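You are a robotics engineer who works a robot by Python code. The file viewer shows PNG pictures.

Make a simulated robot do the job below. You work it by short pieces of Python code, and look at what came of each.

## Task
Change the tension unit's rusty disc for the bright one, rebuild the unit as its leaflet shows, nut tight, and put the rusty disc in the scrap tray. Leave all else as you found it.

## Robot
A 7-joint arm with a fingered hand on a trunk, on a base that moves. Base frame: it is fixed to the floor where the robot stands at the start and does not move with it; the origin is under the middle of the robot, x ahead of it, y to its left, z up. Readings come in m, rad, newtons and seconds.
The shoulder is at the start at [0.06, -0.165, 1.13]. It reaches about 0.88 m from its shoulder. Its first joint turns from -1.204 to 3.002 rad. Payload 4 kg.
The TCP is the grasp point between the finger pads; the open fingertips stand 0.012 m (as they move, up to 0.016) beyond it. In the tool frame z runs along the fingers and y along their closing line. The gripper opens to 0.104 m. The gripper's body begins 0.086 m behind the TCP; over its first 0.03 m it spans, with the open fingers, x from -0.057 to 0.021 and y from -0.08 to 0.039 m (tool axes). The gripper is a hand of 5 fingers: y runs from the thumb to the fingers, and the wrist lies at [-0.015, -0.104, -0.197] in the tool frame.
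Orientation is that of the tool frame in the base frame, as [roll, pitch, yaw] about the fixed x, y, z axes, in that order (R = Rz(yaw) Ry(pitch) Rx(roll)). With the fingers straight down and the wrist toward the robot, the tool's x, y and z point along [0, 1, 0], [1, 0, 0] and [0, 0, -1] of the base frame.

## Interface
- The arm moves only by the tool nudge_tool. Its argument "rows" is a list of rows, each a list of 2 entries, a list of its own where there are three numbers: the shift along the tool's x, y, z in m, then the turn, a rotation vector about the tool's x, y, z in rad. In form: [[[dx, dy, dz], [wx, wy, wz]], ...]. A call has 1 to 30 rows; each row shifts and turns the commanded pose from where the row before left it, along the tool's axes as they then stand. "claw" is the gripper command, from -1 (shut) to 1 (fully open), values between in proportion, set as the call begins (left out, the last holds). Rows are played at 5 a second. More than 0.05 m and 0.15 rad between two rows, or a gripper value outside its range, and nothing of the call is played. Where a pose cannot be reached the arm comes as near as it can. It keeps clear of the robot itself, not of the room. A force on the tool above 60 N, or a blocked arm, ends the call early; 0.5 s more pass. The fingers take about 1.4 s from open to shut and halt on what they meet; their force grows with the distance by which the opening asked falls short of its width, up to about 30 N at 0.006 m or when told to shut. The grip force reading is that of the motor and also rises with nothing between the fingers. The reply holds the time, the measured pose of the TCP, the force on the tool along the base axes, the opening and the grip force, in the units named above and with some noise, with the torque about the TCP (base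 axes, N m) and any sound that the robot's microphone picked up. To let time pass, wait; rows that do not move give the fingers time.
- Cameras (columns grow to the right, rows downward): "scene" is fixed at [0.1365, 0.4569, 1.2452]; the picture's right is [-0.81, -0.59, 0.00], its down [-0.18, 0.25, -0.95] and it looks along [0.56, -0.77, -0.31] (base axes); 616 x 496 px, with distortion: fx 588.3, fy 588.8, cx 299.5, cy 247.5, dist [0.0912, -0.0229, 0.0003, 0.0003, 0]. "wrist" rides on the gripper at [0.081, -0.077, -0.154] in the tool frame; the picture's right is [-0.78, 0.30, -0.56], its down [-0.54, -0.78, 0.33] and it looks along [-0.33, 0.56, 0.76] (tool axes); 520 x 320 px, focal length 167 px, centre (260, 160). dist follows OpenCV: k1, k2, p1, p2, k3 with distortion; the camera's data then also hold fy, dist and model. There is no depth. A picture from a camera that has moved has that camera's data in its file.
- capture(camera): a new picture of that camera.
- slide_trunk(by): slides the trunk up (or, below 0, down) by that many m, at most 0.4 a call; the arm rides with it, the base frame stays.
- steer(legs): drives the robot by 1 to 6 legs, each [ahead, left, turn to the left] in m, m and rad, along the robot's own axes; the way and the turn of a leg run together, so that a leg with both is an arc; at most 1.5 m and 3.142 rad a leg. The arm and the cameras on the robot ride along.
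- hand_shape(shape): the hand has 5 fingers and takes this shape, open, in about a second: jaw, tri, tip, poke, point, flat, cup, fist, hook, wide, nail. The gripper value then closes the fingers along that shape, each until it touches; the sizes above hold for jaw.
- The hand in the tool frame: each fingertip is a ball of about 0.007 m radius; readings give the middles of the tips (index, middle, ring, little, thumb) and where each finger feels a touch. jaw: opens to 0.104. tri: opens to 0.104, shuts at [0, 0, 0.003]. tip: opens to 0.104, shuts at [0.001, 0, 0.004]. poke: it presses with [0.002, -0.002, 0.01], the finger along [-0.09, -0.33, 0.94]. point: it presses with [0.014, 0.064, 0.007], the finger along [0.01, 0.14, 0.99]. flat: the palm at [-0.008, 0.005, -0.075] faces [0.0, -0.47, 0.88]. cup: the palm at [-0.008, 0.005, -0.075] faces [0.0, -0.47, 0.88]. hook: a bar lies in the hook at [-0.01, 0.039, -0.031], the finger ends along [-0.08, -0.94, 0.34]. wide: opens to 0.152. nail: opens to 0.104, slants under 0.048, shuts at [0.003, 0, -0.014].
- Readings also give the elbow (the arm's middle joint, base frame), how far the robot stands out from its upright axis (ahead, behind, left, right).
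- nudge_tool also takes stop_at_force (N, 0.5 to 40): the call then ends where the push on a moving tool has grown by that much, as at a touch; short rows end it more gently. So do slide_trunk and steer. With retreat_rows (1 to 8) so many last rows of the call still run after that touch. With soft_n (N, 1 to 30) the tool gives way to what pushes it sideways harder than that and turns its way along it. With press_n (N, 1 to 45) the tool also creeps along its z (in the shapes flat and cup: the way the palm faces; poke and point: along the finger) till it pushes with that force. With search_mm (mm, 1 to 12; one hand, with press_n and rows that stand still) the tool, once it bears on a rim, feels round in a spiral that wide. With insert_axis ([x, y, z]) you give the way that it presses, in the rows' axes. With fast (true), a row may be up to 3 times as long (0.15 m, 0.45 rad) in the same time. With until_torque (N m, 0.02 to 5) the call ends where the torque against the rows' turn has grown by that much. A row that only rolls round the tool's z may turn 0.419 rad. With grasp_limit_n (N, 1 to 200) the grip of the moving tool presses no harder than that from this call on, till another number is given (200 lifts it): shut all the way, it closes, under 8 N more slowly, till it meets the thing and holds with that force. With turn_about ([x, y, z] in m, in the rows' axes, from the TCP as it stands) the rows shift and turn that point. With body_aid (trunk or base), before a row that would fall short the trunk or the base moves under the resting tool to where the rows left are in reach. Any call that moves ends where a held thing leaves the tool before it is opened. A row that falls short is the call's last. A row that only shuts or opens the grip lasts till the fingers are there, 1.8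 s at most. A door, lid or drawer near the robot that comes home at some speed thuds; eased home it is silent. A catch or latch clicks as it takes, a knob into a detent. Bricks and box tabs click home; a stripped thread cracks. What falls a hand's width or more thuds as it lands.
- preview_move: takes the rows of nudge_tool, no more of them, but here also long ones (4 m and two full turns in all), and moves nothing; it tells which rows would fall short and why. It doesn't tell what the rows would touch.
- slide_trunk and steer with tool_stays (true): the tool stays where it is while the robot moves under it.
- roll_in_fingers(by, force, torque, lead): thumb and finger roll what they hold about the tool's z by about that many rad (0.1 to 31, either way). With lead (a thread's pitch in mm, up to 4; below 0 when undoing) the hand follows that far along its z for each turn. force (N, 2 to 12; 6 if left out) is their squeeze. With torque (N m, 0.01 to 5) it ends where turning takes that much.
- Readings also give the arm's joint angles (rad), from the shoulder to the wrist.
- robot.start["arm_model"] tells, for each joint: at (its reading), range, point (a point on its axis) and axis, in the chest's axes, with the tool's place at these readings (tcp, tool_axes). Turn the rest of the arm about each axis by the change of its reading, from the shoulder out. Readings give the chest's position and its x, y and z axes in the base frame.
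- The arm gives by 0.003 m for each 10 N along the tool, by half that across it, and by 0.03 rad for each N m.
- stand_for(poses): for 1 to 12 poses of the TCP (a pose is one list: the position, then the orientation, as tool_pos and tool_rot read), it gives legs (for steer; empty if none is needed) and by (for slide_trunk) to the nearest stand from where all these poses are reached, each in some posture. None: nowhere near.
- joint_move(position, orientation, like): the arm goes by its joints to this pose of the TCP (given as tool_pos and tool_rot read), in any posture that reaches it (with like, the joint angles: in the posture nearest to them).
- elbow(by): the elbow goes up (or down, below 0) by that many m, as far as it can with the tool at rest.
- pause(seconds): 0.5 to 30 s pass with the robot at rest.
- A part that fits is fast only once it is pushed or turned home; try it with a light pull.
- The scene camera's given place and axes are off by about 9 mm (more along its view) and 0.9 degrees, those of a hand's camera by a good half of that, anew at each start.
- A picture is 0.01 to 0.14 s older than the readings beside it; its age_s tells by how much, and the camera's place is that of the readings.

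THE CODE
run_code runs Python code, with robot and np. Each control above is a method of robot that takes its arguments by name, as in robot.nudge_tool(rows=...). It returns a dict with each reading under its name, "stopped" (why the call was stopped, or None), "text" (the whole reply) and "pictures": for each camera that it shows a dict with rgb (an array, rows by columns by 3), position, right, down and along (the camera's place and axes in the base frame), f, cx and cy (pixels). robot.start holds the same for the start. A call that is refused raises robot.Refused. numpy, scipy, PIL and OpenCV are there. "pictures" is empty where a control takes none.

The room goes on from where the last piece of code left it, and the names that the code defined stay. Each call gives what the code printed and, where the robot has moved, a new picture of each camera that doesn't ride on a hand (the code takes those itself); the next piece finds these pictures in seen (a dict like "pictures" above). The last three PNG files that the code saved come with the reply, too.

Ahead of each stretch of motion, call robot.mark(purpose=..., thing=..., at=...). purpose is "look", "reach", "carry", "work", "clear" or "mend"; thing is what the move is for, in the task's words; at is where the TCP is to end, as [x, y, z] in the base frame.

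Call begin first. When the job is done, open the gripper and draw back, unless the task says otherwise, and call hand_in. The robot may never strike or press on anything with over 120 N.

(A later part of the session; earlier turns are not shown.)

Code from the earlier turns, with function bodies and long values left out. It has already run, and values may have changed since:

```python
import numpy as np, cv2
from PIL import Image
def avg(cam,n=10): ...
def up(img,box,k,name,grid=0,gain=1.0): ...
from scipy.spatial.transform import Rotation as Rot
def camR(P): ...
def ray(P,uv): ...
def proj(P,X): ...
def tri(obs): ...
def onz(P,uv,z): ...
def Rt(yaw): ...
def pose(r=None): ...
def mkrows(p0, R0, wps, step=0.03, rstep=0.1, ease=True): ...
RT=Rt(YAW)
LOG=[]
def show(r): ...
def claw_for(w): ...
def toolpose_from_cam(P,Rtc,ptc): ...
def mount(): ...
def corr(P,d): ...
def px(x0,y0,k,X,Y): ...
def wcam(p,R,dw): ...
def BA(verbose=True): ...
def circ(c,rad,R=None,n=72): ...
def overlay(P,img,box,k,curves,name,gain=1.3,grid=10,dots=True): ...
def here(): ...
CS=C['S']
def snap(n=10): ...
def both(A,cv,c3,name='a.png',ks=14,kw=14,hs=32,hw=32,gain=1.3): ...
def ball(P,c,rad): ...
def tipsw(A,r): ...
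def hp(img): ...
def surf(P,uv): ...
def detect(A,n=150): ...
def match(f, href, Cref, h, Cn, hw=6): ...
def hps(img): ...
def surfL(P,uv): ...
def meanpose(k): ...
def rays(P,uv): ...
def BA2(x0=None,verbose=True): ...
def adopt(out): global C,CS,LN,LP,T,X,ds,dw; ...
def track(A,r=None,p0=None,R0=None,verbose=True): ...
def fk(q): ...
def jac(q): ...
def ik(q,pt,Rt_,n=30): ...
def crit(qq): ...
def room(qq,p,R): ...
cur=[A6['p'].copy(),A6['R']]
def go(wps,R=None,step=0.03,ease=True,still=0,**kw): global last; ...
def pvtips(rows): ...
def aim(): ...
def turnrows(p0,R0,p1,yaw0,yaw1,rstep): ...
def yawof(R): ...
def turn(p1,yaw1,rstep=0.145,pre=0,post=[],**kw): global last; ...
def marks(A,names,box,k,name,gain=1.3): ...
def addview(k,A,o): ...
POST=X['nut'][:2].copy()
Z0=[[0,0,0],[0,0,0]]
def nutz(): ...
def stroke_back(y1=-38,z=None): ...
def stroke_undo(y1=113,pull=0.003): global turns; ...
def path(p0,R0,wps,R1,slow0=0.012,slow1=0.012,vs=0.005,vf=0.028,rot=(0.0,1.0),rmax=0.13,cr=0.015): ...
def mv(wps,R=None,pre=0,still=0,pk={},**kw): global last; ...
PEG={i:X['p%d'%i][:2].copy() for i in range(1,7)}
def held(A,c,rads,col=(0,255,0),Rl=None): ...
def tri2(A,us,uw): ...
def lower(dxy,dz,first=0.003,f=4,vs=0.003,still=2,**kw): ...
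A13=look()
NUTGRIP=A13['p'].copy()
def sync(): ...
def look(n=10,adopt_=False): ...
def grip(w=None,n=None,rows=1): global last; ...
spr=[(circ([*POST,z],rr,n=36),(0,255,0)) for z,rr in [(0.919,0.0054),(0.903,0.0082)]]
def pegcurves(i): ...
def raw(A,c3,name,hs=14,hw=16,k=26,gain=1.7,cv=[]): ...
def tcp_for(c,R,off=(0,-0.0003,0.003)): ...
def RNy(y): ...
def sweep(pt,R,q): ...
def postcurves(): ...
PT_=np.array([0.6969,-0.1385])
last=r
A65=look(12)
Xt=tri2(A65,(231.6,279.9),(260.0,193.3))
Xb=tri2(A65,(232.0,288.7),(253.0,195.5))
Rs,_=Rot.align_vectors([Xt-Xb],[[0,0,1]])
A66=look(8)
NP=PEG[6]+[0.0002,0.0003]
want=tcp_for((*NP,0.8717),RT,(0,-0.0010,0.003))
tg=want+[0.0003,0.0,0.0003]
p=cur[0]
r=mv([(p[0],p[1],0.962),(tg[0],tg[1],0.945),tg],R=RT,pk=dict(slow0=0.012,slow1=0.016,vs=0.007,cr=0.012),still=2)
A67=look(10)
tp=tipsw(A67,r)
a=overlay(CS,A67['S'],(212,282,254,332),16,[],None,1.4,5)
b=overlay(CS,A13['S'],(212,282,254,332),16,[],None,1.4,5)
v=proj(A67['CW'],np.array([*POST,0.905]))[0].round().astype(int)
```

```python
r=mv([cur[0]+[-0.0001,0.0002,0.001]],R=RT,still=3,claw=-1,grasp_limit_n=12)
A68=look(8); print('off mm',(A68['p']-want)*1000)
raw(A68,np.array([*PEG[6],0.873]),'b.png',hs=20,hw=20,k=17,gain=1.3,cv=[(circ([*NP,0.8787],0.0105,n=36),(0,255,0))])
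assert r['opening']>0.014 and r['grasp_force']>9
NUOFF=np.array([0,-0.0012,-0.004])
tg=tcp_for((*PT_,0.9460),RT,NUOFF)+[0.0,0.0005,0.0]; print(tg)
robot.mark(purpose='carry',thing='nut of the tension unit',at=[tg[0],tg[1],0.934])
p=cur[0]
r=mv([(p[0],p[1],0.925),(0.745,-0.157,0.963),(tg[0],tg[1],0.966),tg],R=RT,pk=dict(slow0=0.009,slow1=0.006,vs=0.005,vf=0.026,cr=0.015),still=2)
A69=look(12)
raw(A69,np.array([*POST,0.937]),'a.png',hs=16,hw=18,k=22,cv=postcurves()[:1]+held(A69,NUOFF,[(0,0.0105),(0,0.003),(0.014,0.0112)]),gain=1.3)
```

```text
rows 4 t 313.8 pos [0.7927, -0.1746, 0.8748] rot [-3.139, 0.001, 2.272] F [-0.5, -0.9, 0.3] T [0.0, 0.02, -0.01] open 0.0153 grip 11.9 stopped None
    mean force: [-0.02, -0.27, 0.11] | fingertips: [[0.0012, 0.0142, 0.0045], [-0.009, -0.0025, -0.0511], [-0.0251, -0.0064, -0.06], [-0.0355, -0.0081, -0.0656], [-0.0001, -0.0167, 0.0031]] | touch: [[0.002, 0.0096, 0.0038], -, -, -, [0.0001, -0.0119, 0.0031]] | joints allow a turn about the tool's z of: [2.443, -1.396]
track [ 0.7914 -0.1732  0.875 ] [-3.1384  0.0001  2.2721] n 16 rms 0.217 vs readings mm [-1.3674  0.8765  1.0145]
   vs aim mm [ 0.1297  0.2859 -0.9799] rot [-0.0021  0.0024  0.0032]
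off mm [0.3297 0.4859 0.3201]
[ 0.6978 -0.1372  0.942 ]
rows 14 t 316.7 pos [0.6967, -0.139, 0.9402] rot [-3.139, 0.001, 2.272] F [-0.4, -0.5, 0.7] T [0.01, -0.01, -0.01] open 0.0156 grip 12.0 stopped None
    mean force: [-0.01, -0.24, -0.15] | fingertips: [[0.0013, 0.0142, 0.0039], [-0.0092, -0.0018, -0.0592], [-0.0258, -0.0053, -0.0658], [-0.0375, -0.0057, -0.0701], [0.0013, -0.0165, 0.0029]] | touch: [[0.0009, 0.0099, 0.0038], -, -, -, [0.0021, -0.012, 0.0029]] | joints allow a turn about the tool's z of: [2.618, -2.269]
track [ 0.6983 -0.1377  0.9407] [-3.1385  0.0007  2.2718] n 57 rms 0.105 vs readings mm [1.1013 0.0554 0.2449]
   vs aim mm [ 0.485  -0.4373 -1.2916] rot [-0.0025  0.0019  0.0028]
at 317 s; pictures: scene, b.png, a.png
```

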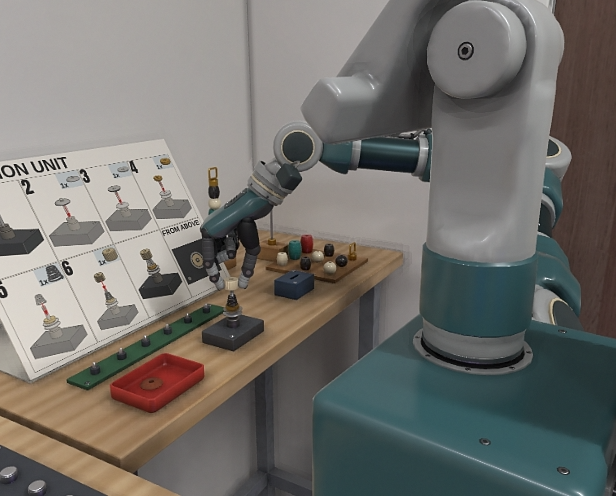

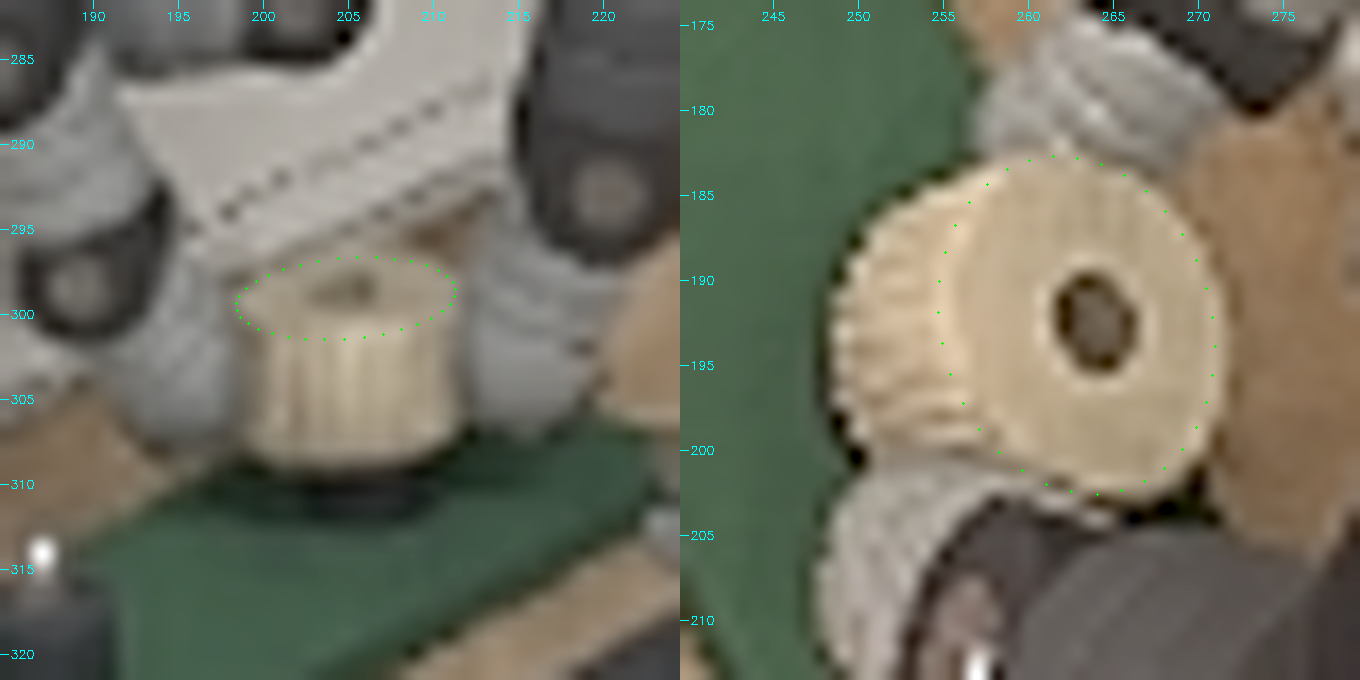

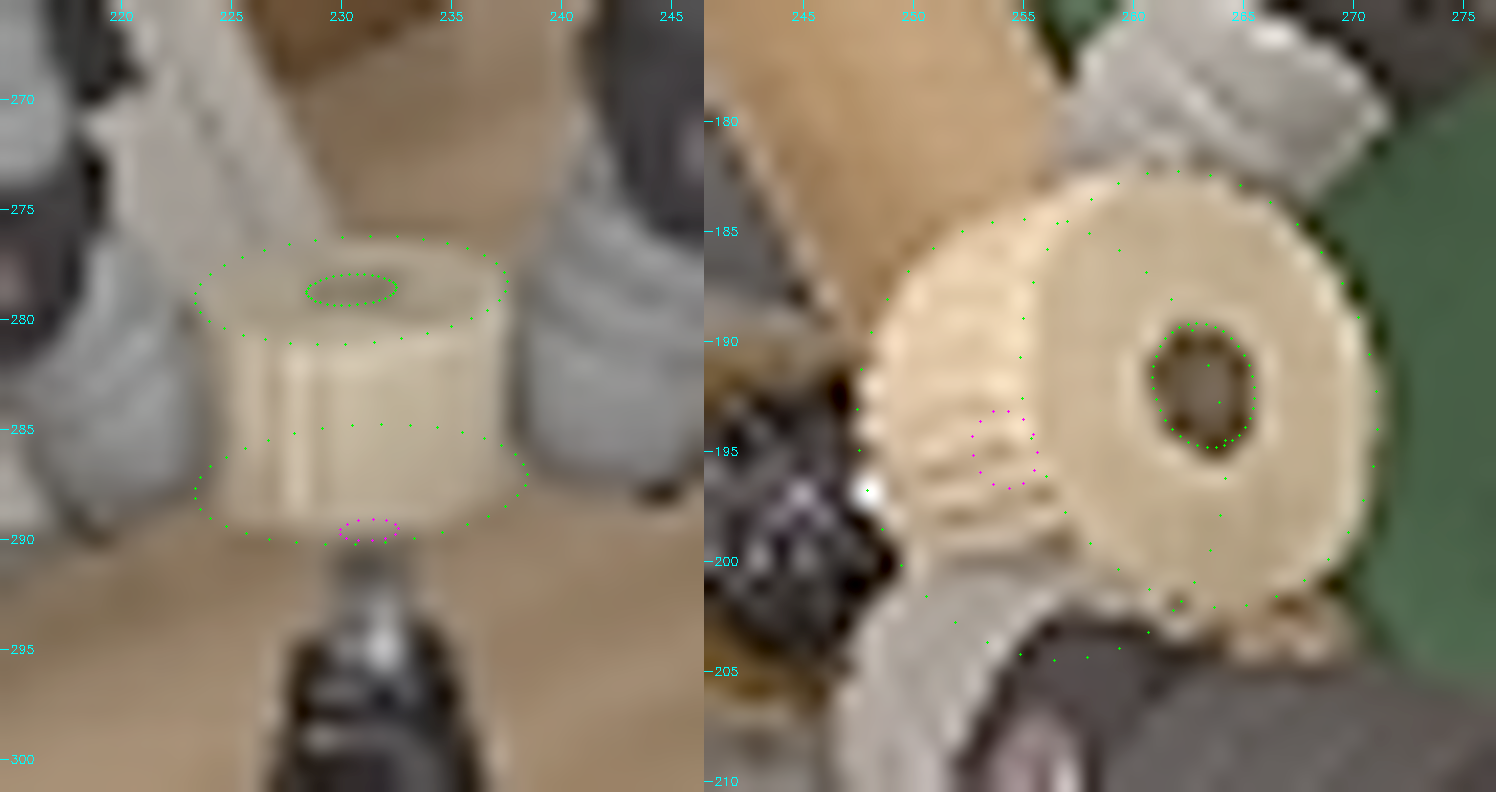

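```python
Xn=tri2(A69,(230.5,278.6),(263.1,192.3)); print(Xn, PT_-Xn[:2])
print(cur[0], yawof(cur[1]))
print(last['text'])
```

```text
point [ 0.6973 -0.1386  0.9447] miss [0.0002, 0.0002] in tool mm [-0.0544 -1.4054 -3.9827]
[ 0.6973 -0.1386  0.9447] [-0.0004  0.0001]
[ 0.6978 -0.1372  0.942 ] 0.6981317007977318
time_s: 316.7
tool_pos: [0.6967, -0.139, 0.9402]
tool_rot: [-3.139, 0.001, 2.272]
force: [-0.4, -0.5, 0.7]
mean force: [-0.01, -0.24, -0.15]
torque: [0.01, -0.01, -0.01]
opening: 0.0156
grasp_force: 12.0
shape: tip
fingertips: [[0.0013, 0.0142, 0.0039], [-0.0092, -0.0018, -0.0592], [-0.0258, -0.0053, -0.0658], [-0.0375, -0.0057, -0.0701], [0.0013, -0.0165, 0.0029]]
touch: [[0.0009, 0.0099, 0.0038], -, -, -, [0.0021, -0.012, 0.0029]]
joint angles: [-0.597, 1.97, 0.873, 1.901, 2.011, -1.037, -0.089]
elbow: [0.3574, -0.3831, 1.0986]
joints allow a turn about the tool's z of: [2.618, -2.269]
trunk travel left (down, up): [-0.479, 0.431]
robot x, y, heading: [0.2034, 0.0868, 0.0]
stands out: [0.551, 0.24, 0.24, 0.552]
chest position: [0.2072, 0.0852, 0.9838]
chest axes: [[1.0, -0.0002, -0.0018], [0.0002, 1.0, 0.0034], [0.0018, -0.0034, 1.0]]
at 317 s; pictures: none, as the robot has not moved
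```

```python
d=PT_-Xn[:2]
robot.mark(purpose='carry',thing='nut',at=[float(cur[0][0]+d[0]),float(cur[0][1]+d[1]),0.934])
r=lower(d,0.009,first=0.0015,f=3,vs=0.0014)
print(r['text'])
sync()
A70=look(10)
top=A70['p']+A70['R'].apply([0,-0.0013,-0.004])
print('nut top',top)
cv=[circ(top,0.0113),circ(top-[0,0,0.014],0.0113)]
raw(A70,top-[0,0,0.006],'a.png',hs=20,hw=24,k=18,gain=1.6,cv=[])
raw(A70,top-[0,0,0.006],'b.png',hs=20,hw=24,k=18,gain=1.6,cv=cv)
```

```text
rows 9 t 318.7 pos [0.6978, -0.1385, 0.9329] rot [-3.139, -0.002, 2.27] F [-0.3, -2.1, 2.0] T [-0.01, 0.0, 0.03] open 0.0159 grip 11.7 stopped None
    mean force: [0.94, -1.47, 1.13] | fingertips: [[0.0013, 0.0142, 0.0039], [-0.0092, -0.0018, -0.0592], [-0.0258, -0.0053, -0.0658], [-0.0375, -0.0057, -0.0701], [0.0013, -0.0165, 0.0029]] | touch: [[0.0007, 0.0105, 0.004], -, -, -, [0.0023, -0.0123, 0.0028]] | joints allow a turn about the tool's z of: [2.618, -2.269]
time_s: 318.7
tool_pos: [0.6978, -0.1385, 0.9329]
tool_rot: [-3.139, -0.002, 2.27]
force: [-0.3, -2.1, 2.0]
mean force: [0.94, -1.47, 1.13]
torque: [-0.01, 0.0, 0.03]
opening: 0.0159
grasp_force: 11.7
shape: tip
fingertips: [[0.0013, 0.0142, 0.0039], [-0.0092, -0.0018, -0.0592], [-0.0258, -0.0053, -0.0658], [-0.0375, -0.0057, -0.0701], [0.0013, -0.0165, 0.0029]]
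touch: [[0.0007, 0.0105, 0.004], -, -, -, [0.0023, -0.0123, 0.0028]]
joint angles: [-0.604, 1.965, 0.862, 1.913, 1.997, -1.019, -0.086]
elbow: [0.3582, -0.3833, 1.0972]
joints allow a turn about the tool's z of: [2.618, -2.269]
trunk travel left (down, up): [-0.479, 0.431]
robot x, y, heading: [0.2034, 0.0867, 0.0]
stands out: [0.551, 0.24, 0.24, 0.553]
chest position: [0.2072, 0.085, 0.9839]
chest axes: [[1.0, -0.0004, -0.0018], [0.0004, 1.0, 0.0036], [0.0018, -0.0036, 1.0]]
aim [ 0.6977 -0.1368  0.933 ] [3.1416 0.0002 2.269 ]
track [ 0.6982 -0.1376  0.9332] [-3.1381 -0.0002  2.2716] n 57 rms 0.106 vs readings mm [-0.1778  0.1766  0.7564]
   vs aim mm [ 0.4786 -0.8702  0.162 ] rot [-0.002   0.0029  0.0026]
nut top [ 0.6972 -0.1385  0.9372]
Traceback (most recent call last):
  File "code105", line 11, in <module>
    raw(A70,top-[0,0,0.006],'b.png',hs=20,hw=24,k=18,gain=1.6,cv=cv)
    ~~~^^^^^^^^^^^^^^^^^^^^^^^^^^^^^^^^^^^^^^^^^^^^^^^^^^^^^^^^^^^^^
  File "code44", line 4, in raw
    a=overlay(CS,A['S'],(u[0]-hs,u[1]-hw,u[0]+hs,u[1]+hw),k,cv,None,gain,5)
  File "code15", line 52, in overlay
    for cv,col in curves:
        ^^^^^^
ValueError: too many values to unpack (expected 2)
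at 319 s; pictures: scene, a.png
```

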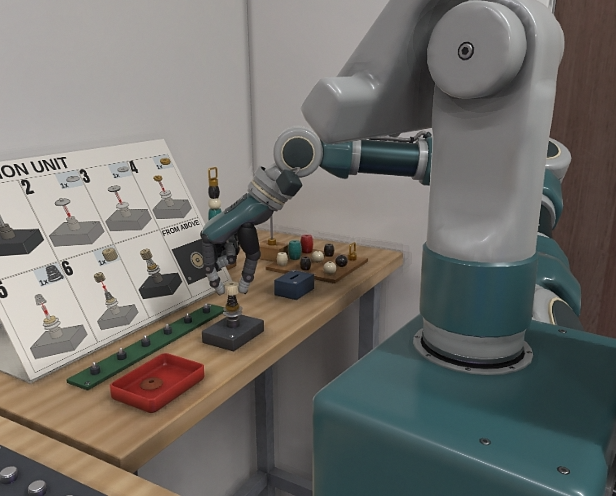

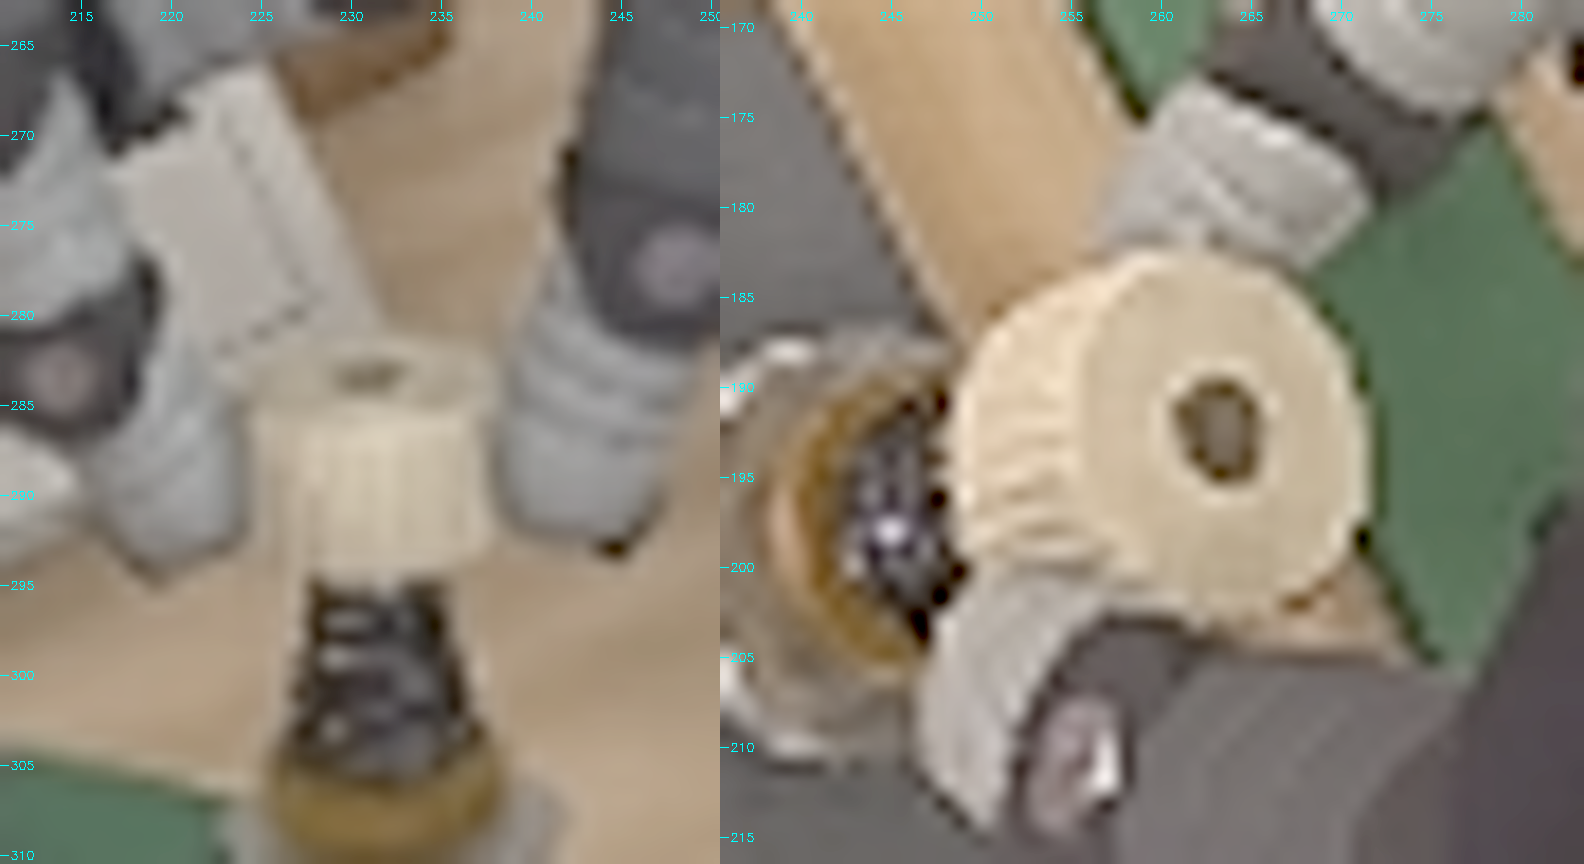

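```python
def axrows(p0,R0,c,off0,off1,z1,yaw1,rstep=0.145):
    # turn about the vertical axis through c (aim coords); off = nut axis in the tool's xy
    yaw0=yawof(R0)
    n=int(np.ceil(abs(yaw1-yaw0)/rstep*1.25)); t=np.arange(1,n+1)/n; t=0.5*t+0.5*(t*t*(3-2*t))
    e0=(R0*Rt(yaw0).inv()).as_rotvec(); rows=[]; pc=np.array(p0); Rc=R0
    c0=p0[:2]+R0.apply(np.r_[off0,0])[:2]
    for ti in t:
        Rn=Rot.from_rotvec(e0*(1-ti))*Rt(yaw0+(yaw1-yaw0)*ti)
        o=np.array(off0)*(1-ti)+np.array(off1)*ti
        cc=c0+(np.array(c)-c0)*min(1,2*ti)
        pn=np.r_[cc-Rn.apply(np.r_[o,0])[:2],p0[2]+(z1-p0[2])*min(1,2*ti)]
        rows.append([Rc.inv().apply(pn-pc).tolist(),(Rc.inv()*Rn).as_rotvec().tolist()]); pc,Rc=pn,Rn
    return rows,pc,Rc
c_aim=cur[0][:2]+cur[1].apply([0,-0.0013,0])[:2]+np.array([0.0002,-0.0003]); print(c_aim)
for y in (-50,-60,-70):
    rows,pe,Re=axrows(cur[0],cur[1],c_aim,[0,-0.0013],[0,-0.0013],0.9318,np.radians(y))
    print(y,len(rows),pe,robot.preview_move(rows=rows)['text'][:400])
for y in (120,130,140):
    rows=turnrows(cur[0],cur[1],cur[0],yawof(cur[1]),np.radians(y),0.145)
    print(y,len(rows),robot.preview_move(rows=rows)['text'][:400])
# earlier unscrewing strokes for reference
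for r in LOG:
    if 20<r['time_s']<125 and r.get('shape')=='tip':
        print(r['time_s'],r['tool_pos'],r['tool_rot'],r['force'],r['torque'],r['opening'],r['joint angles'])
```

```text
[ 0.697  -0.1379]
-50 14 [ 0.6978 -0.1389  0.9318] every row is in reach
fingertips at the last pose, as now bent (base frame): [[0.708, -0.149, 0.927], [0.69, -0.144, 0.99], [0.675, -0.153, 0.996], [0.666, -0.159, 1.001], [0.688, -0.126, 0.928]]
-60 16 [ 0.6976 -0.139   0.9318] every row is in reach
fingertips at the last pose, as now bent (base frame): [[0.706, -0.151, 0.927], [0.689, -0.143, 0.99], [0.673, -0.149, 0.996], [0.663, -0.153, 1.001], [0.69, -0.125, 0.928]]
-70 17 [ 0.6974 -0.1391  0.9318] every row is in reach
fingertips at the last pose, as now bent (base frame): [[0.704, -0.153, 0.927], [0.688, -0.141, 0.99], [0.671, -0.144, 0.996], [0.661, -0.147, 1.001], [0.693, -0.124, 0.928]]
120 13 every row is in reach
fingertips at the last pose, as now bent (base frame): [[0.689, -0.127, 0.929], [0.707, -0.135, 0.992], [0.723, -0.129, 0.998], [0.733, -0.125, 1.003], [0.705, -0.153, 0.93]]
130 14 every row is in reach
fingertips at the last pose, as now bent (base frame): [[0.687, -0.128, 0.929], [0.706, -0.134, 0.992], [0.721, -0.125, 0.998], [0.73, -0.119, 1.003], [0.708, -0.152, 0.93]]
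140 16 every row is in reach
fingertips at the last pose, as now bent (base frame): [[0.686, -0.13, 0.929], [0.705, -0.132, 0.992], [0.718, -0.121, 0.998], [0.726, -0.113, 1.003], [0.71, -0.15, 0.93]]
87.7 [0.6977, -0.1372, 0.9311] [-3.14, -0.001, 0.875] [0.6, 0.0, 0.4] [-0.01, -0.02, -0.01] 0.037 [-0.686, 2.539, 0.96, 1.967, 1.585, -1.475, 1.866]
94.5 [0.6975, -0.1383, 0.9328] [3.139, 0.0, -2.702] [-3.0, 2.4, -1.8] [0.04, -0.01, -0.03] 0.0165 [-1.093, 2.379, 1.265, 1.395, 2.534, -1.552, -1.391]
100.8 [0.6973, -0.139, 0.9317] [-3.14, -0.001, 0.91] [-0.4, -0.9, -0.1] [0.0, 0.0, -0.01] 0.0377 [-0.735, 2.494, 1.028, 1.981, 1.539, -1.513, 1.834]
107.4 [0.6971, -0.1387, 0.9341] [3.138, 0.004, -2.744] [-0.1, -1.2, -2.3] [-0.01, 0.01, -0.03] 0.0176 [-1.091, 2.365, 1.267, 1.412, 2.529, -1.524, -1.356]
113.6 [0.6979, -0.1382, 0.9304] [-3.139, 0.003, 0.91] [-0.2, -0.8, -0.1] [0.0, -0.02, 0.0] 0.0352 [-0.744, 2.498, 1.03, 1.977, 1.538, -1.515, 1.836]
120.0 [0.6973, -0.139, 0.9319] [3.136, 0.0, -2.739] [-1.5, -1.1, -1.4] [0.01, 0.04, -0.03] 0.0174 [-1.094, 2.368, 1.271, 1.408, 2.527, -1.529, -1.356]
at 319 s; pictures: scene
```

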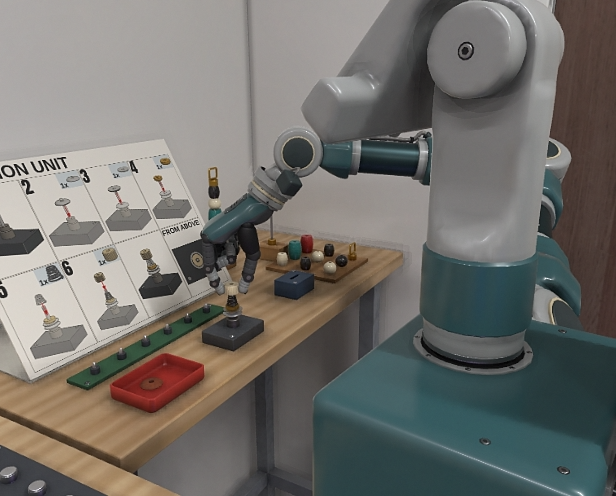

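```python
rows,pe,Re=axrows(cur[0],cur[1],c_aim,[0,-0.0013],[0,-0.0013],0.9318,np.radians(-60))
robot.mark(purpose='work',thing='nut',at=pe.tolist())
r=robot.nudge_tool(rows=rows+[Z0]*2,until_torque=0.2); last=r; LOG.append(r); show(r); print(r['joint angles'])
cur[0]=pe; cur[1]=Re
if r['stopped']: sync()
A71=look(8)
top=A71['p']+A71['R'].apply([0,-0.0013,-0.004]); print('nut top',top)
raw(A71,np.r_[PT_,0.931],'a.png',hs=20,hw=24,k=18,gain=1.6,cv=[])
```

```text
t 322.4 pos [0.6975, -0.1399, 0.9319] rot [-3.141, 0.001, 0.523] F [-1.9, -0.2, 2.7] T [0.01, 0.02, 0.04] open 0.0172 grip 12.3 stopped None
    mean force: [-1.77, -0.4, 1.23] | fingertips: [[0.0013, 0.0142, 0.0039], [-0.0092, -0.0018, -0.0592], [-0.0258, -0.0053, -0.0658], [-0.0375, -0.0057, -0.0701], [0.001, -0.0174, 0.0023]] | touch: [[0.0016, 0.0103, 0.004], -, -, -, [0.0017, -0.0125, 0.0031]] | joints allow a turn about the tool's z of: [0.873, -4.014]
[-0.595, 2.412, 0.817, 1.988, 1.604, -1.604, 2.019]
track [ 0.6973 -0.1398  0.9326] [ 3.1415 -0.0007  0.5212] n 10 rms 0.165 vs readings mm [-0.1922  0.7183  0.9059]
   vs aim mm [-0.264  -0.7896  0.7712] rot [ 0.0003 -0.0007 -0.0024]
nut top [ 0.6967 -0.1387  0.9366]
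at 322 s; pictures: scene, a.png
```

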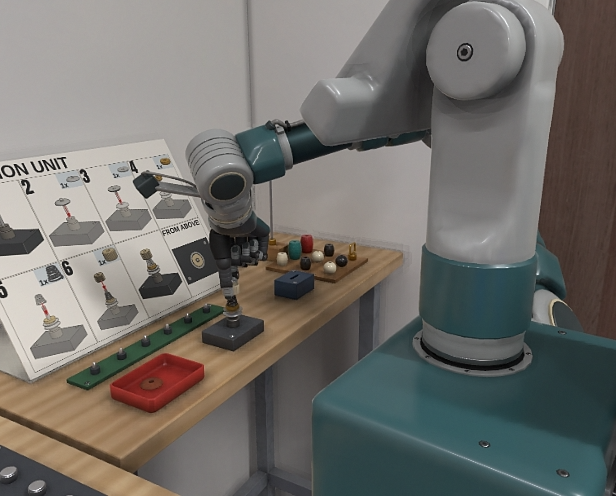

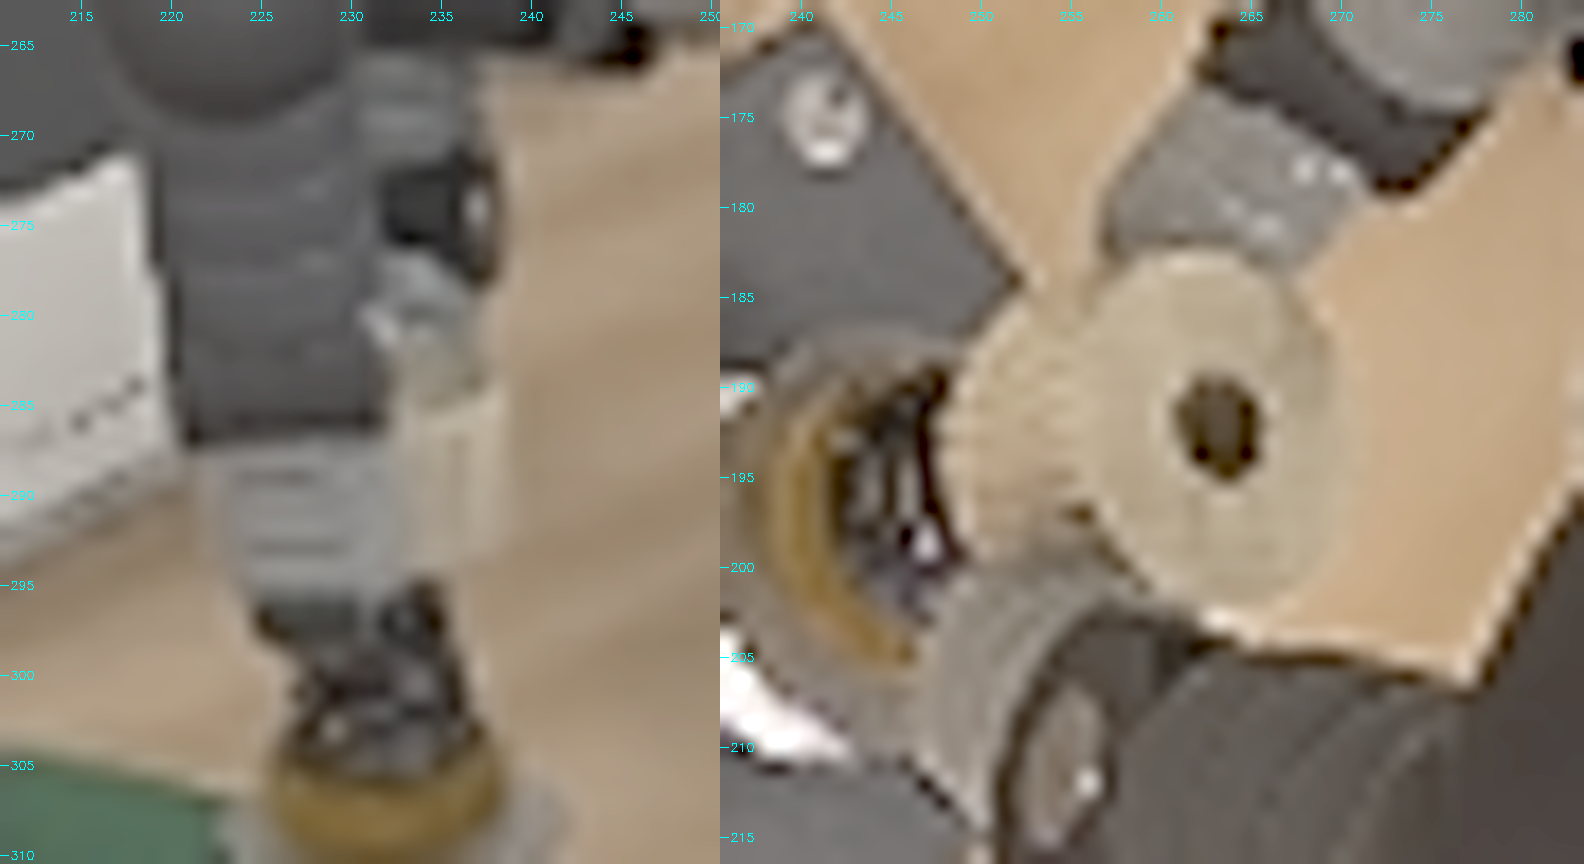

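```python
CA=np.array([0.6967,-0.1378]); YH,YL=np.radians(125),np.radians(-60)
def yawof2(R):
    y=R.apply([0,1,0]); return np.arctan2(y[1],y[0])
print(yawof(cur[1]),yawof2(cur[1]))
def back(z,yaw=None):
    yaw=YH if yaw is None else yaw
    robot.mark(purpose='reach',thing='nut',at=[float(CA[0]),float(CA[1]),float(z)])
    return turn(np.r_[CA,z],yaw,pre=1,claw=claw_for(0.036))
def fwd(z,n=12,tq=0.2,yaw=None,post=[]):
    yaw=YL if yaw is None else yaw
    robot.mark(purpose='work',thing='nut',at=[float(CA[0]),float(CA[1]),float(z)])
    r=turn(np.r_[CA,z],yaw,pre=1,claw=-1,grasp_limit_n=n,until_torque=tq,post=post)
    if r['stopped']: sync()
    return r
rows=turnrows(cur[0],cur[1],np.r_[CA,0.9335],yawof(cur[1]),YH,0.145); print(len(rows),robot.preview_move(rows=rows)['text'][:200])
r=back(0.9335)
A72=look(8)
raw(A72,np.r_[PT_,0.931],'a.png',hs=20,hw=24,k=18,gain=1.6,cv=[(circ(np.r_[PT_,0.9375],0.0113),(255,0,0))])
```

```text
-1.0471975511965974 -1.0471975511965974
28 every row is in reach
fingertips at the last pose, as now bent (base frame): [[0.687, -0.129, 0.93], [0.705, -0.136, 0.993], [0.721, -0.129, 0.999], [0.731, -0.123, 1.004], [0.705, -0.154, 0.931]]
t 329.7 pos [0.697, -0.1389, 0.9337] rot [3.137, -0.005, -2.528] F [0.4, 0.3, 0.1] T [-0.04, 0.0, -0.03] open 0.0344 grip 0.0 stopped None
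    fingertips: [[0.0006, 0.0244, 0.0043], [-0.0084, -0.0041, -0.0467], [-0.0248, -0.0068, -0.0548], [-0.0364, -0.0091, -0.0618], [0.0, -0.0255, 0.0026]] | joints allow a turn about the tool's z of: [4.189, -0.873]
    q [-0.974, 2.288, 1.061, 1.346, 2.588, -1.74, -1.709]
track [ 0.6964 -0.1388  0.9335] [ 3.1375 -0.0035 -2.5274] n 4 rms 0.151 vs readings mm [ 0.1946 -0.4981  0.1434]
   vs aim mm [-0.317  -0.981  -0.0122] rot [0.0013 0.0053 0.0034]
at 330 s; pictures: scene, a.png
```

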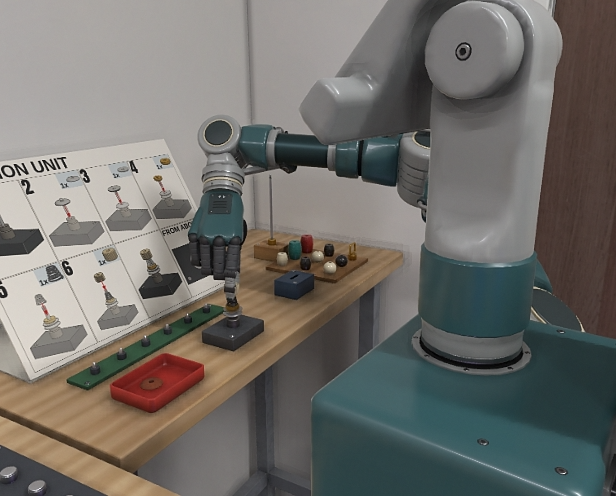

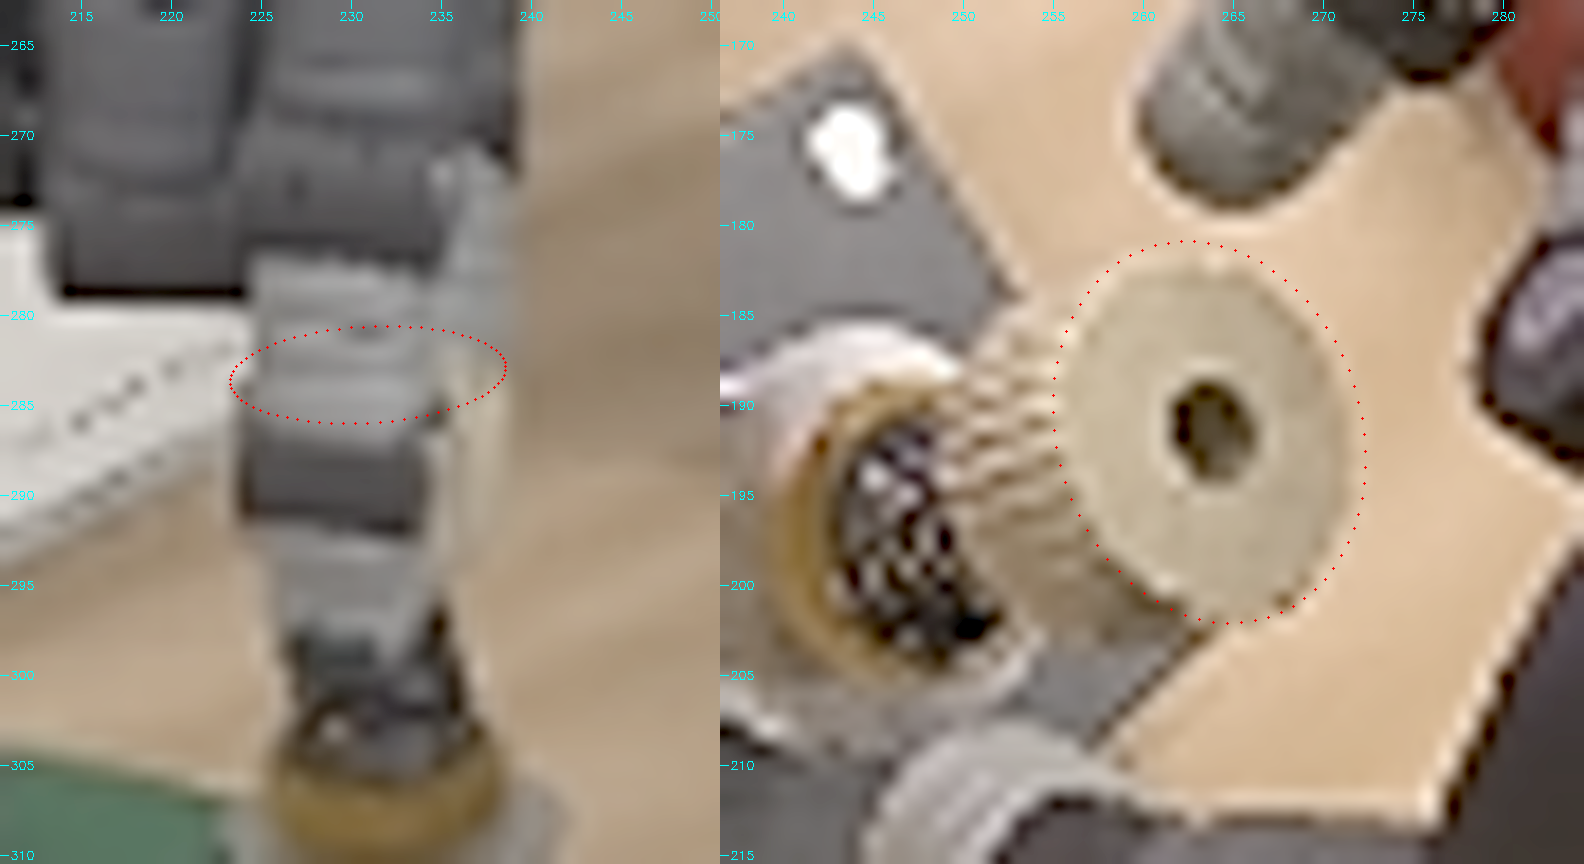

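```python
r=fwd(0.9312,post=[])
A73=look(8)
raw(A73,np.r_[PT_,0.931],'a.png',hs=20,hw=24,k=18,gain=1.6,cv=[(circ(np.r_[PT_,0.937],0.0113),(255,0,0))])
```

```text
t 336.7 pos [0.6979, -0.1394, 0.9301] rot [3.135, -0.003, 0.522] F [0.9, -0.6, 2.8] T [-0.06, -0.03, -0.01] open 0.016 grip 12.0 stopped None
    fingertips: [[-0.001, 0.0139, 0.0045], [-0.0077, -0.0018, -0.059], [-0.0265, -0.0042, -0.0649], [-0.037, -0.0058, -0.0703], [-0.0001, -0.0168, 0.003]] | touch: [[-0.0003, 0.01, 0.0038], -, -, -, [0.001, -0.0123, 0.0029]] | joints allow a turn about the tool's z of: [0.873, -4.014]
    q [-0.602, 2.41, 0.826, 1.993, 1.597, -1.611, 2.028]
track [ 0.6978 -0.1389  0.9308] [ 3.137  -0.0026  0.5235] n 10 rms 0.147 vs readings mm [-0.1913  0.5816 -0.7877]
   vs aim mm [ 1.119  -1.1459 -0.3975] rot [-0.0026 -0.0046 -0.0001]
at 337 s; pictures: scene, a.png
```

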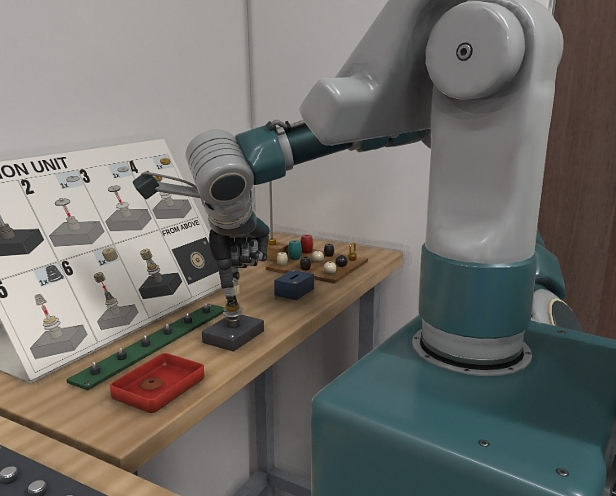

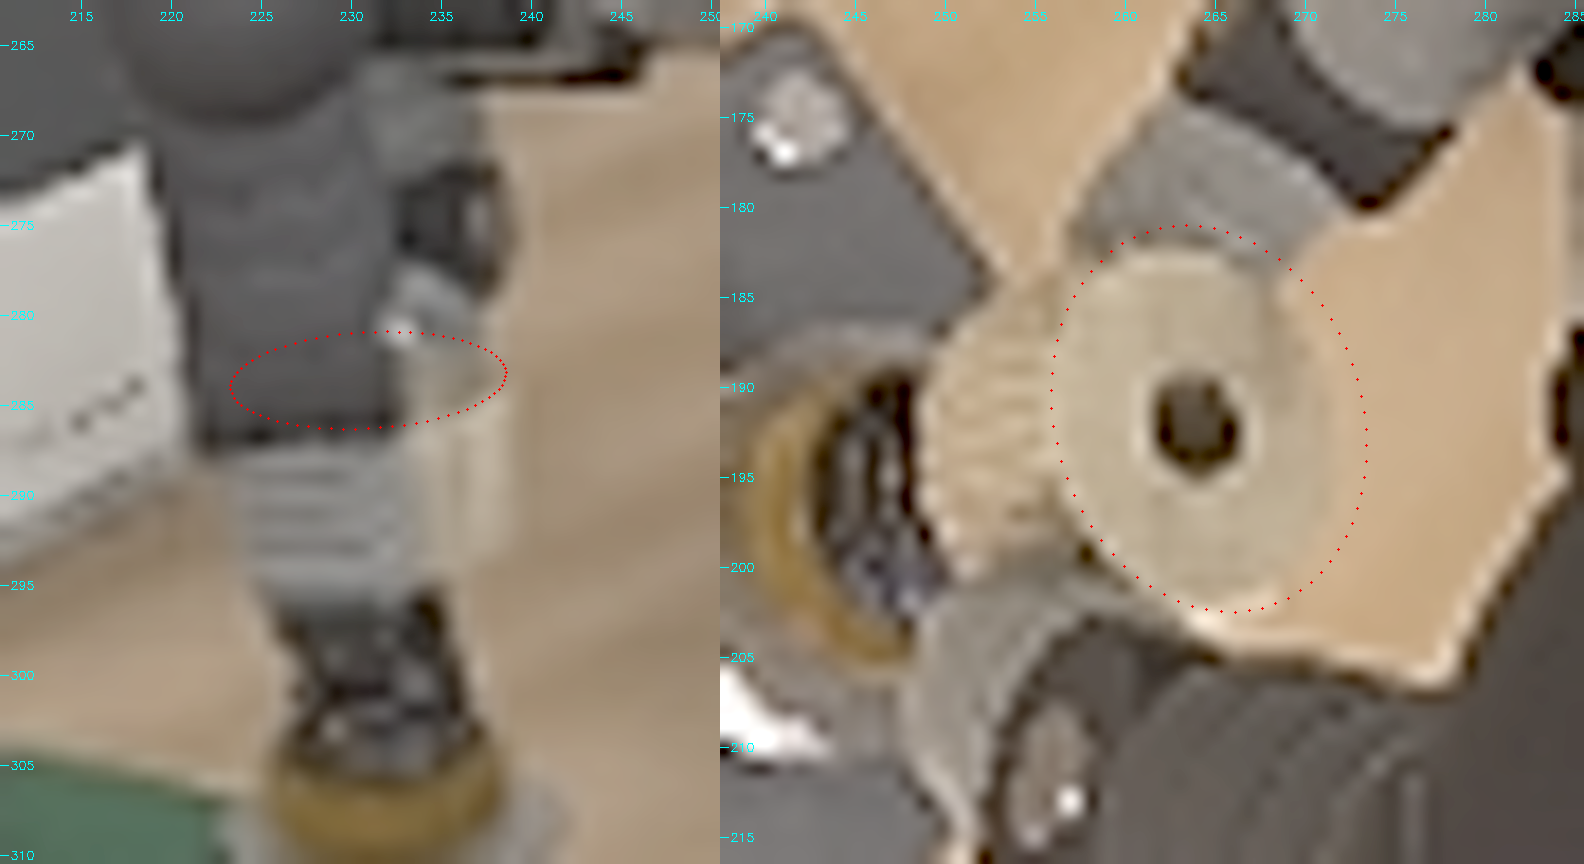

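```python
robot.mark(purpose='work',thing='nut',at=[float(CA[0]),float(CA[1]),0.9355])
r=mv([np.r_[CA,0.9355]],R=cur[1],pk=dict(vs=0.0015,vf=0.0015,cr=0.0005),still=3)
A74=look(8)
raw(A74,np.r_[PT_,0.931],'a.png',hs=20,hw=24,k=18,gain=1.6,cv=[(circ(np.r_[PT_,0.937],0.0113),(255,0,0))])
```

```text
rows 6 t 337.9 pos [0.6982, -0.1395, 0.9337] rot [3.139, -0.002, 0.525] F [1.5, 0.8, -5.4] T [-0.05, -0.02, -0.02] open 0.0155 grip 12.1 stopped None
    mean force: [0.47, 0.69, -4.61] | fingertips: [[-0.001, 0.0139, 0.0045], [-0.0077, -0.0018, -0.059], [-0.0265, -0.0042, -0.0649], [-0.037, -0.0058, -0.0703], [-0.0001, -0.0168, 0.003]] | touch: [[0.0007, 0.0099, 0.0033], -, -, -, [-0.0006, -0.0127, 0.0031]] | joints allow a turn about the tool's z of: [0.873, -4.014]
track [ 0.6977 -0.1395  0.9331] [ 3.1397 -0.0022  0.5238] n 11 rms 0.21 vs readings mm [-0.5577 -0.1956  0.2947]
   vs aim mm [ 0.9572 -1.6795 -2.4314] rot [-0.0006 -0.0029  0.0002]
at 338 s; pictures: scene, a.png
```

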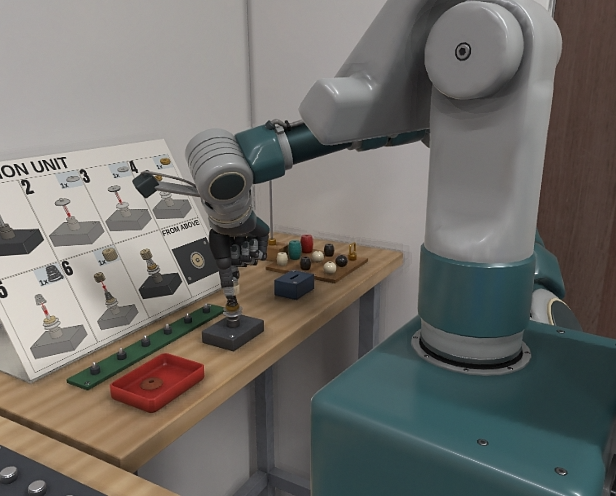

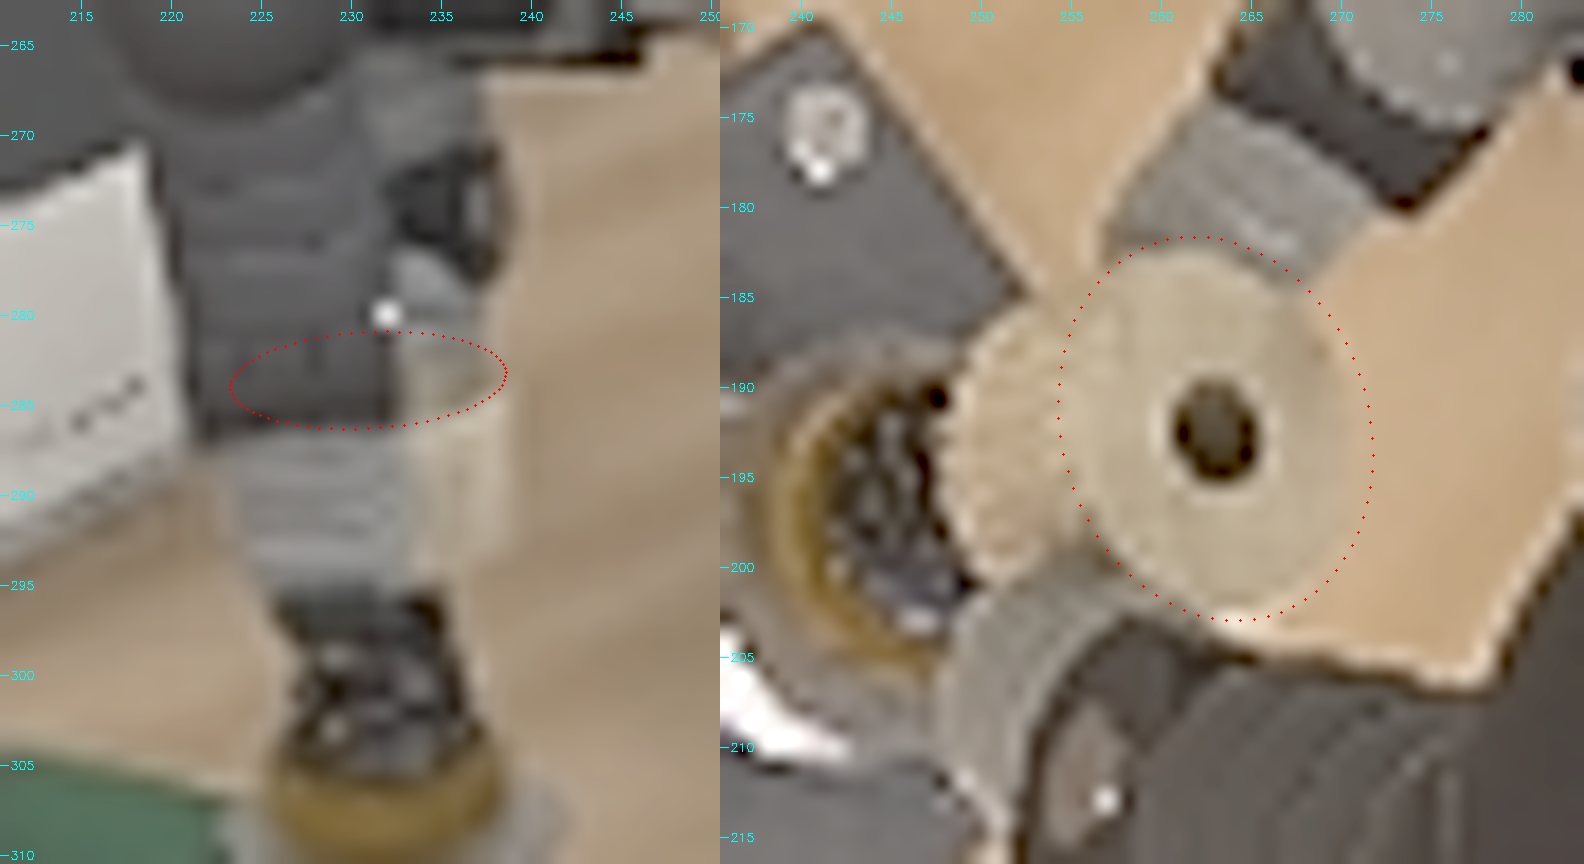

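```python
z=0.9328; NST=0.79
for i in range(3):
    back(z); r=fwd(z-0.0009,tq=0.12); z-=0.0005
    if r['stopped']: print(r['text']); break
    NST+=185/360
print('turns',NST,'z',z)
A75=look(8)
raw(A75,np.r_[PT_,0.931],'a.png',hs=20,hw=24,k=18,gain=1.6,cv=[(circ(np.r_[PT_,0.9355],0.0113),(255,0,0))])
```

```text
t 345.5 pos [0.6959, -0.1388, 0.9326] rot [3.139, 0.003, -2.534] F [-0.1, 0.3, -0.1] T [-0.01, -0.02, 0.0] open 0.0357 grip 0.0 stopped None
    fingertips: [[-0.0003, 0.0245, 0.0037], [-0.0088, -0.0047, -0.0484], [-0.0254, -0.0072, -0.0558], [-0.0356, -0.0077, -0.0614], [0.0001, -0.026, 0.0036]] | joints allow a turn about the tool's z of: [4.189, -0.873]
    q [-1.002, 2.271, 1.11, 1.358, 2.562, -1.738, -1.686]
t 352.7 pos [0.697, -0.1395, 0.9313] rot [3.136, -0.005, 0.521] F [3.4, -1.1, 1.0] T [-0.04, -0.02, 0.0] open 0.0151 grip 12.2 stopped None
    fingertips: [[-0.0004, 0.0136, 0.0038], [-0.0083, -0.0025, -0.0577], [-0.0253, -0.0052, -0.0646], [-0.0374, -0.0046, -0.0695], [0.0012, -0.0173, 0.0029]] | touch: [[0.0004, 0.0096, 0.0036], -, -, -, [0.0002, -0.0115, 0.0038]] | joints allow a turn about the tool's z of: [0.873, -4.014]
    q [-0.56, 2.436, 0.773, 1.997, 1.621, -1.571, 2.032]
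t 359.7 pos [0.6969, -0.1383, 0.931] rot [3.14, 0.005, -2.534] F [-0.2, -0.2, -0.5] T [0.0, 0.0, -0.01] open 0.0379 grip 0.1 stopped None
    fingertips: [[-0.0004, 0.0262, 0.0041], [-0.009, -0.0032, -0.0467], [-0.0243, -0.0073, -0.0549], [-0.0357, -0.0084, -0.0604], [0.0014, -0.0263, 0.0029]] | joints allow a turn about the tool's z of: [4.189, -0.873]
    q [-1.002, 2.272, 1.114, 1.351, 2.562, -1.744, -1.686]
t 366.9 pos [0.6968, -0.1386, 0.9306] rot [-3.141, -0.002, 0.522] F [1.6, -1.3, -0.4] T [-0.06, -0.03, 0.03] open 0.016 grip 11.6 stopped None
    fingertips: [[0.0006, 0.014, 0.0043], [-0.0088, -0.0018, -0.0589], [-0.0257, -0.0048, -0.0665], [-0.0372, -0.005, -0.071], [0.0014, -0.0164, 0.0015]] | touch: [[0.0007, 0.0099, 0.0036], -, -, -, [0.0002, -0.0117, 0.0015]] | joints allow a turn about the tool's z of: [0.873, -4.014]
    q [-0.585, 2.421, 0.806, 1.99, 1.613, -1.597, 2.021]
t 374.0 pos [0.6961, -0.1396, 0.9313] rot [3.139, 0.002, -2.531] F [-0.6, -0.5, 1.4] T [-0.02, -0.01, 0.02] open 0.0384 grip 0.1 stopped None
    fingertips: [[0.0003, 0.0251, 0.0044], [-0.0085, -0.004, -0.0465], [-0.0251, -0.0072, -0.0563], [-0.0353, -0.0089, -0.0623], [-0.0001, -0.0253, 0.0021]] | joints allow a turn about the tool's z of: [4.189, -0.873]
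    q [-1.019, 2.265, 1.141, 1.358, 2.546, -1.749, -1.677]
t 381.4 pos [0.6977, -0.1383, 0.9323] rot [-3.142, 0.001, 0.521] F [2.0, 0.5, -0.6] T [0.01, 0.0, 0.04] open 0.0181 grip 11.8 stopped None
    fingertips: [[0.0004, 0.0142, 0.0036], [-0.0071, -0.0023, -0.0572], [-0.0244, -0.0032, -0.0652], [-0.0375, -0.0066, -0.0697], [-0.0003, -0.0172, 0.0017]] | touch: [[0.0013, 0.01, 0.0035], -, -, -, [-0.0017, -0.0114, 0.0023]] | joints allow a turn about the tool's z of: [0.873, -4.014]
    q [-0.588, 2.419, 0.808, 1.99, 1.611, -1.597, 2.025]
turns 2.3316666666666666 z 0.9313000000000001
track [ 0.698  -0.1383  0.9322] [-3.1405  0.0005  0.5283] n 11 rms 0.204 vs readings mm [0.3956 0.1221 0.2523]
   vs aim mm [ 1.2735 -0.4538  1.3187] rot [0.0007 0.001  0.0047]
at 381 s; pictures: scene, a.png
```

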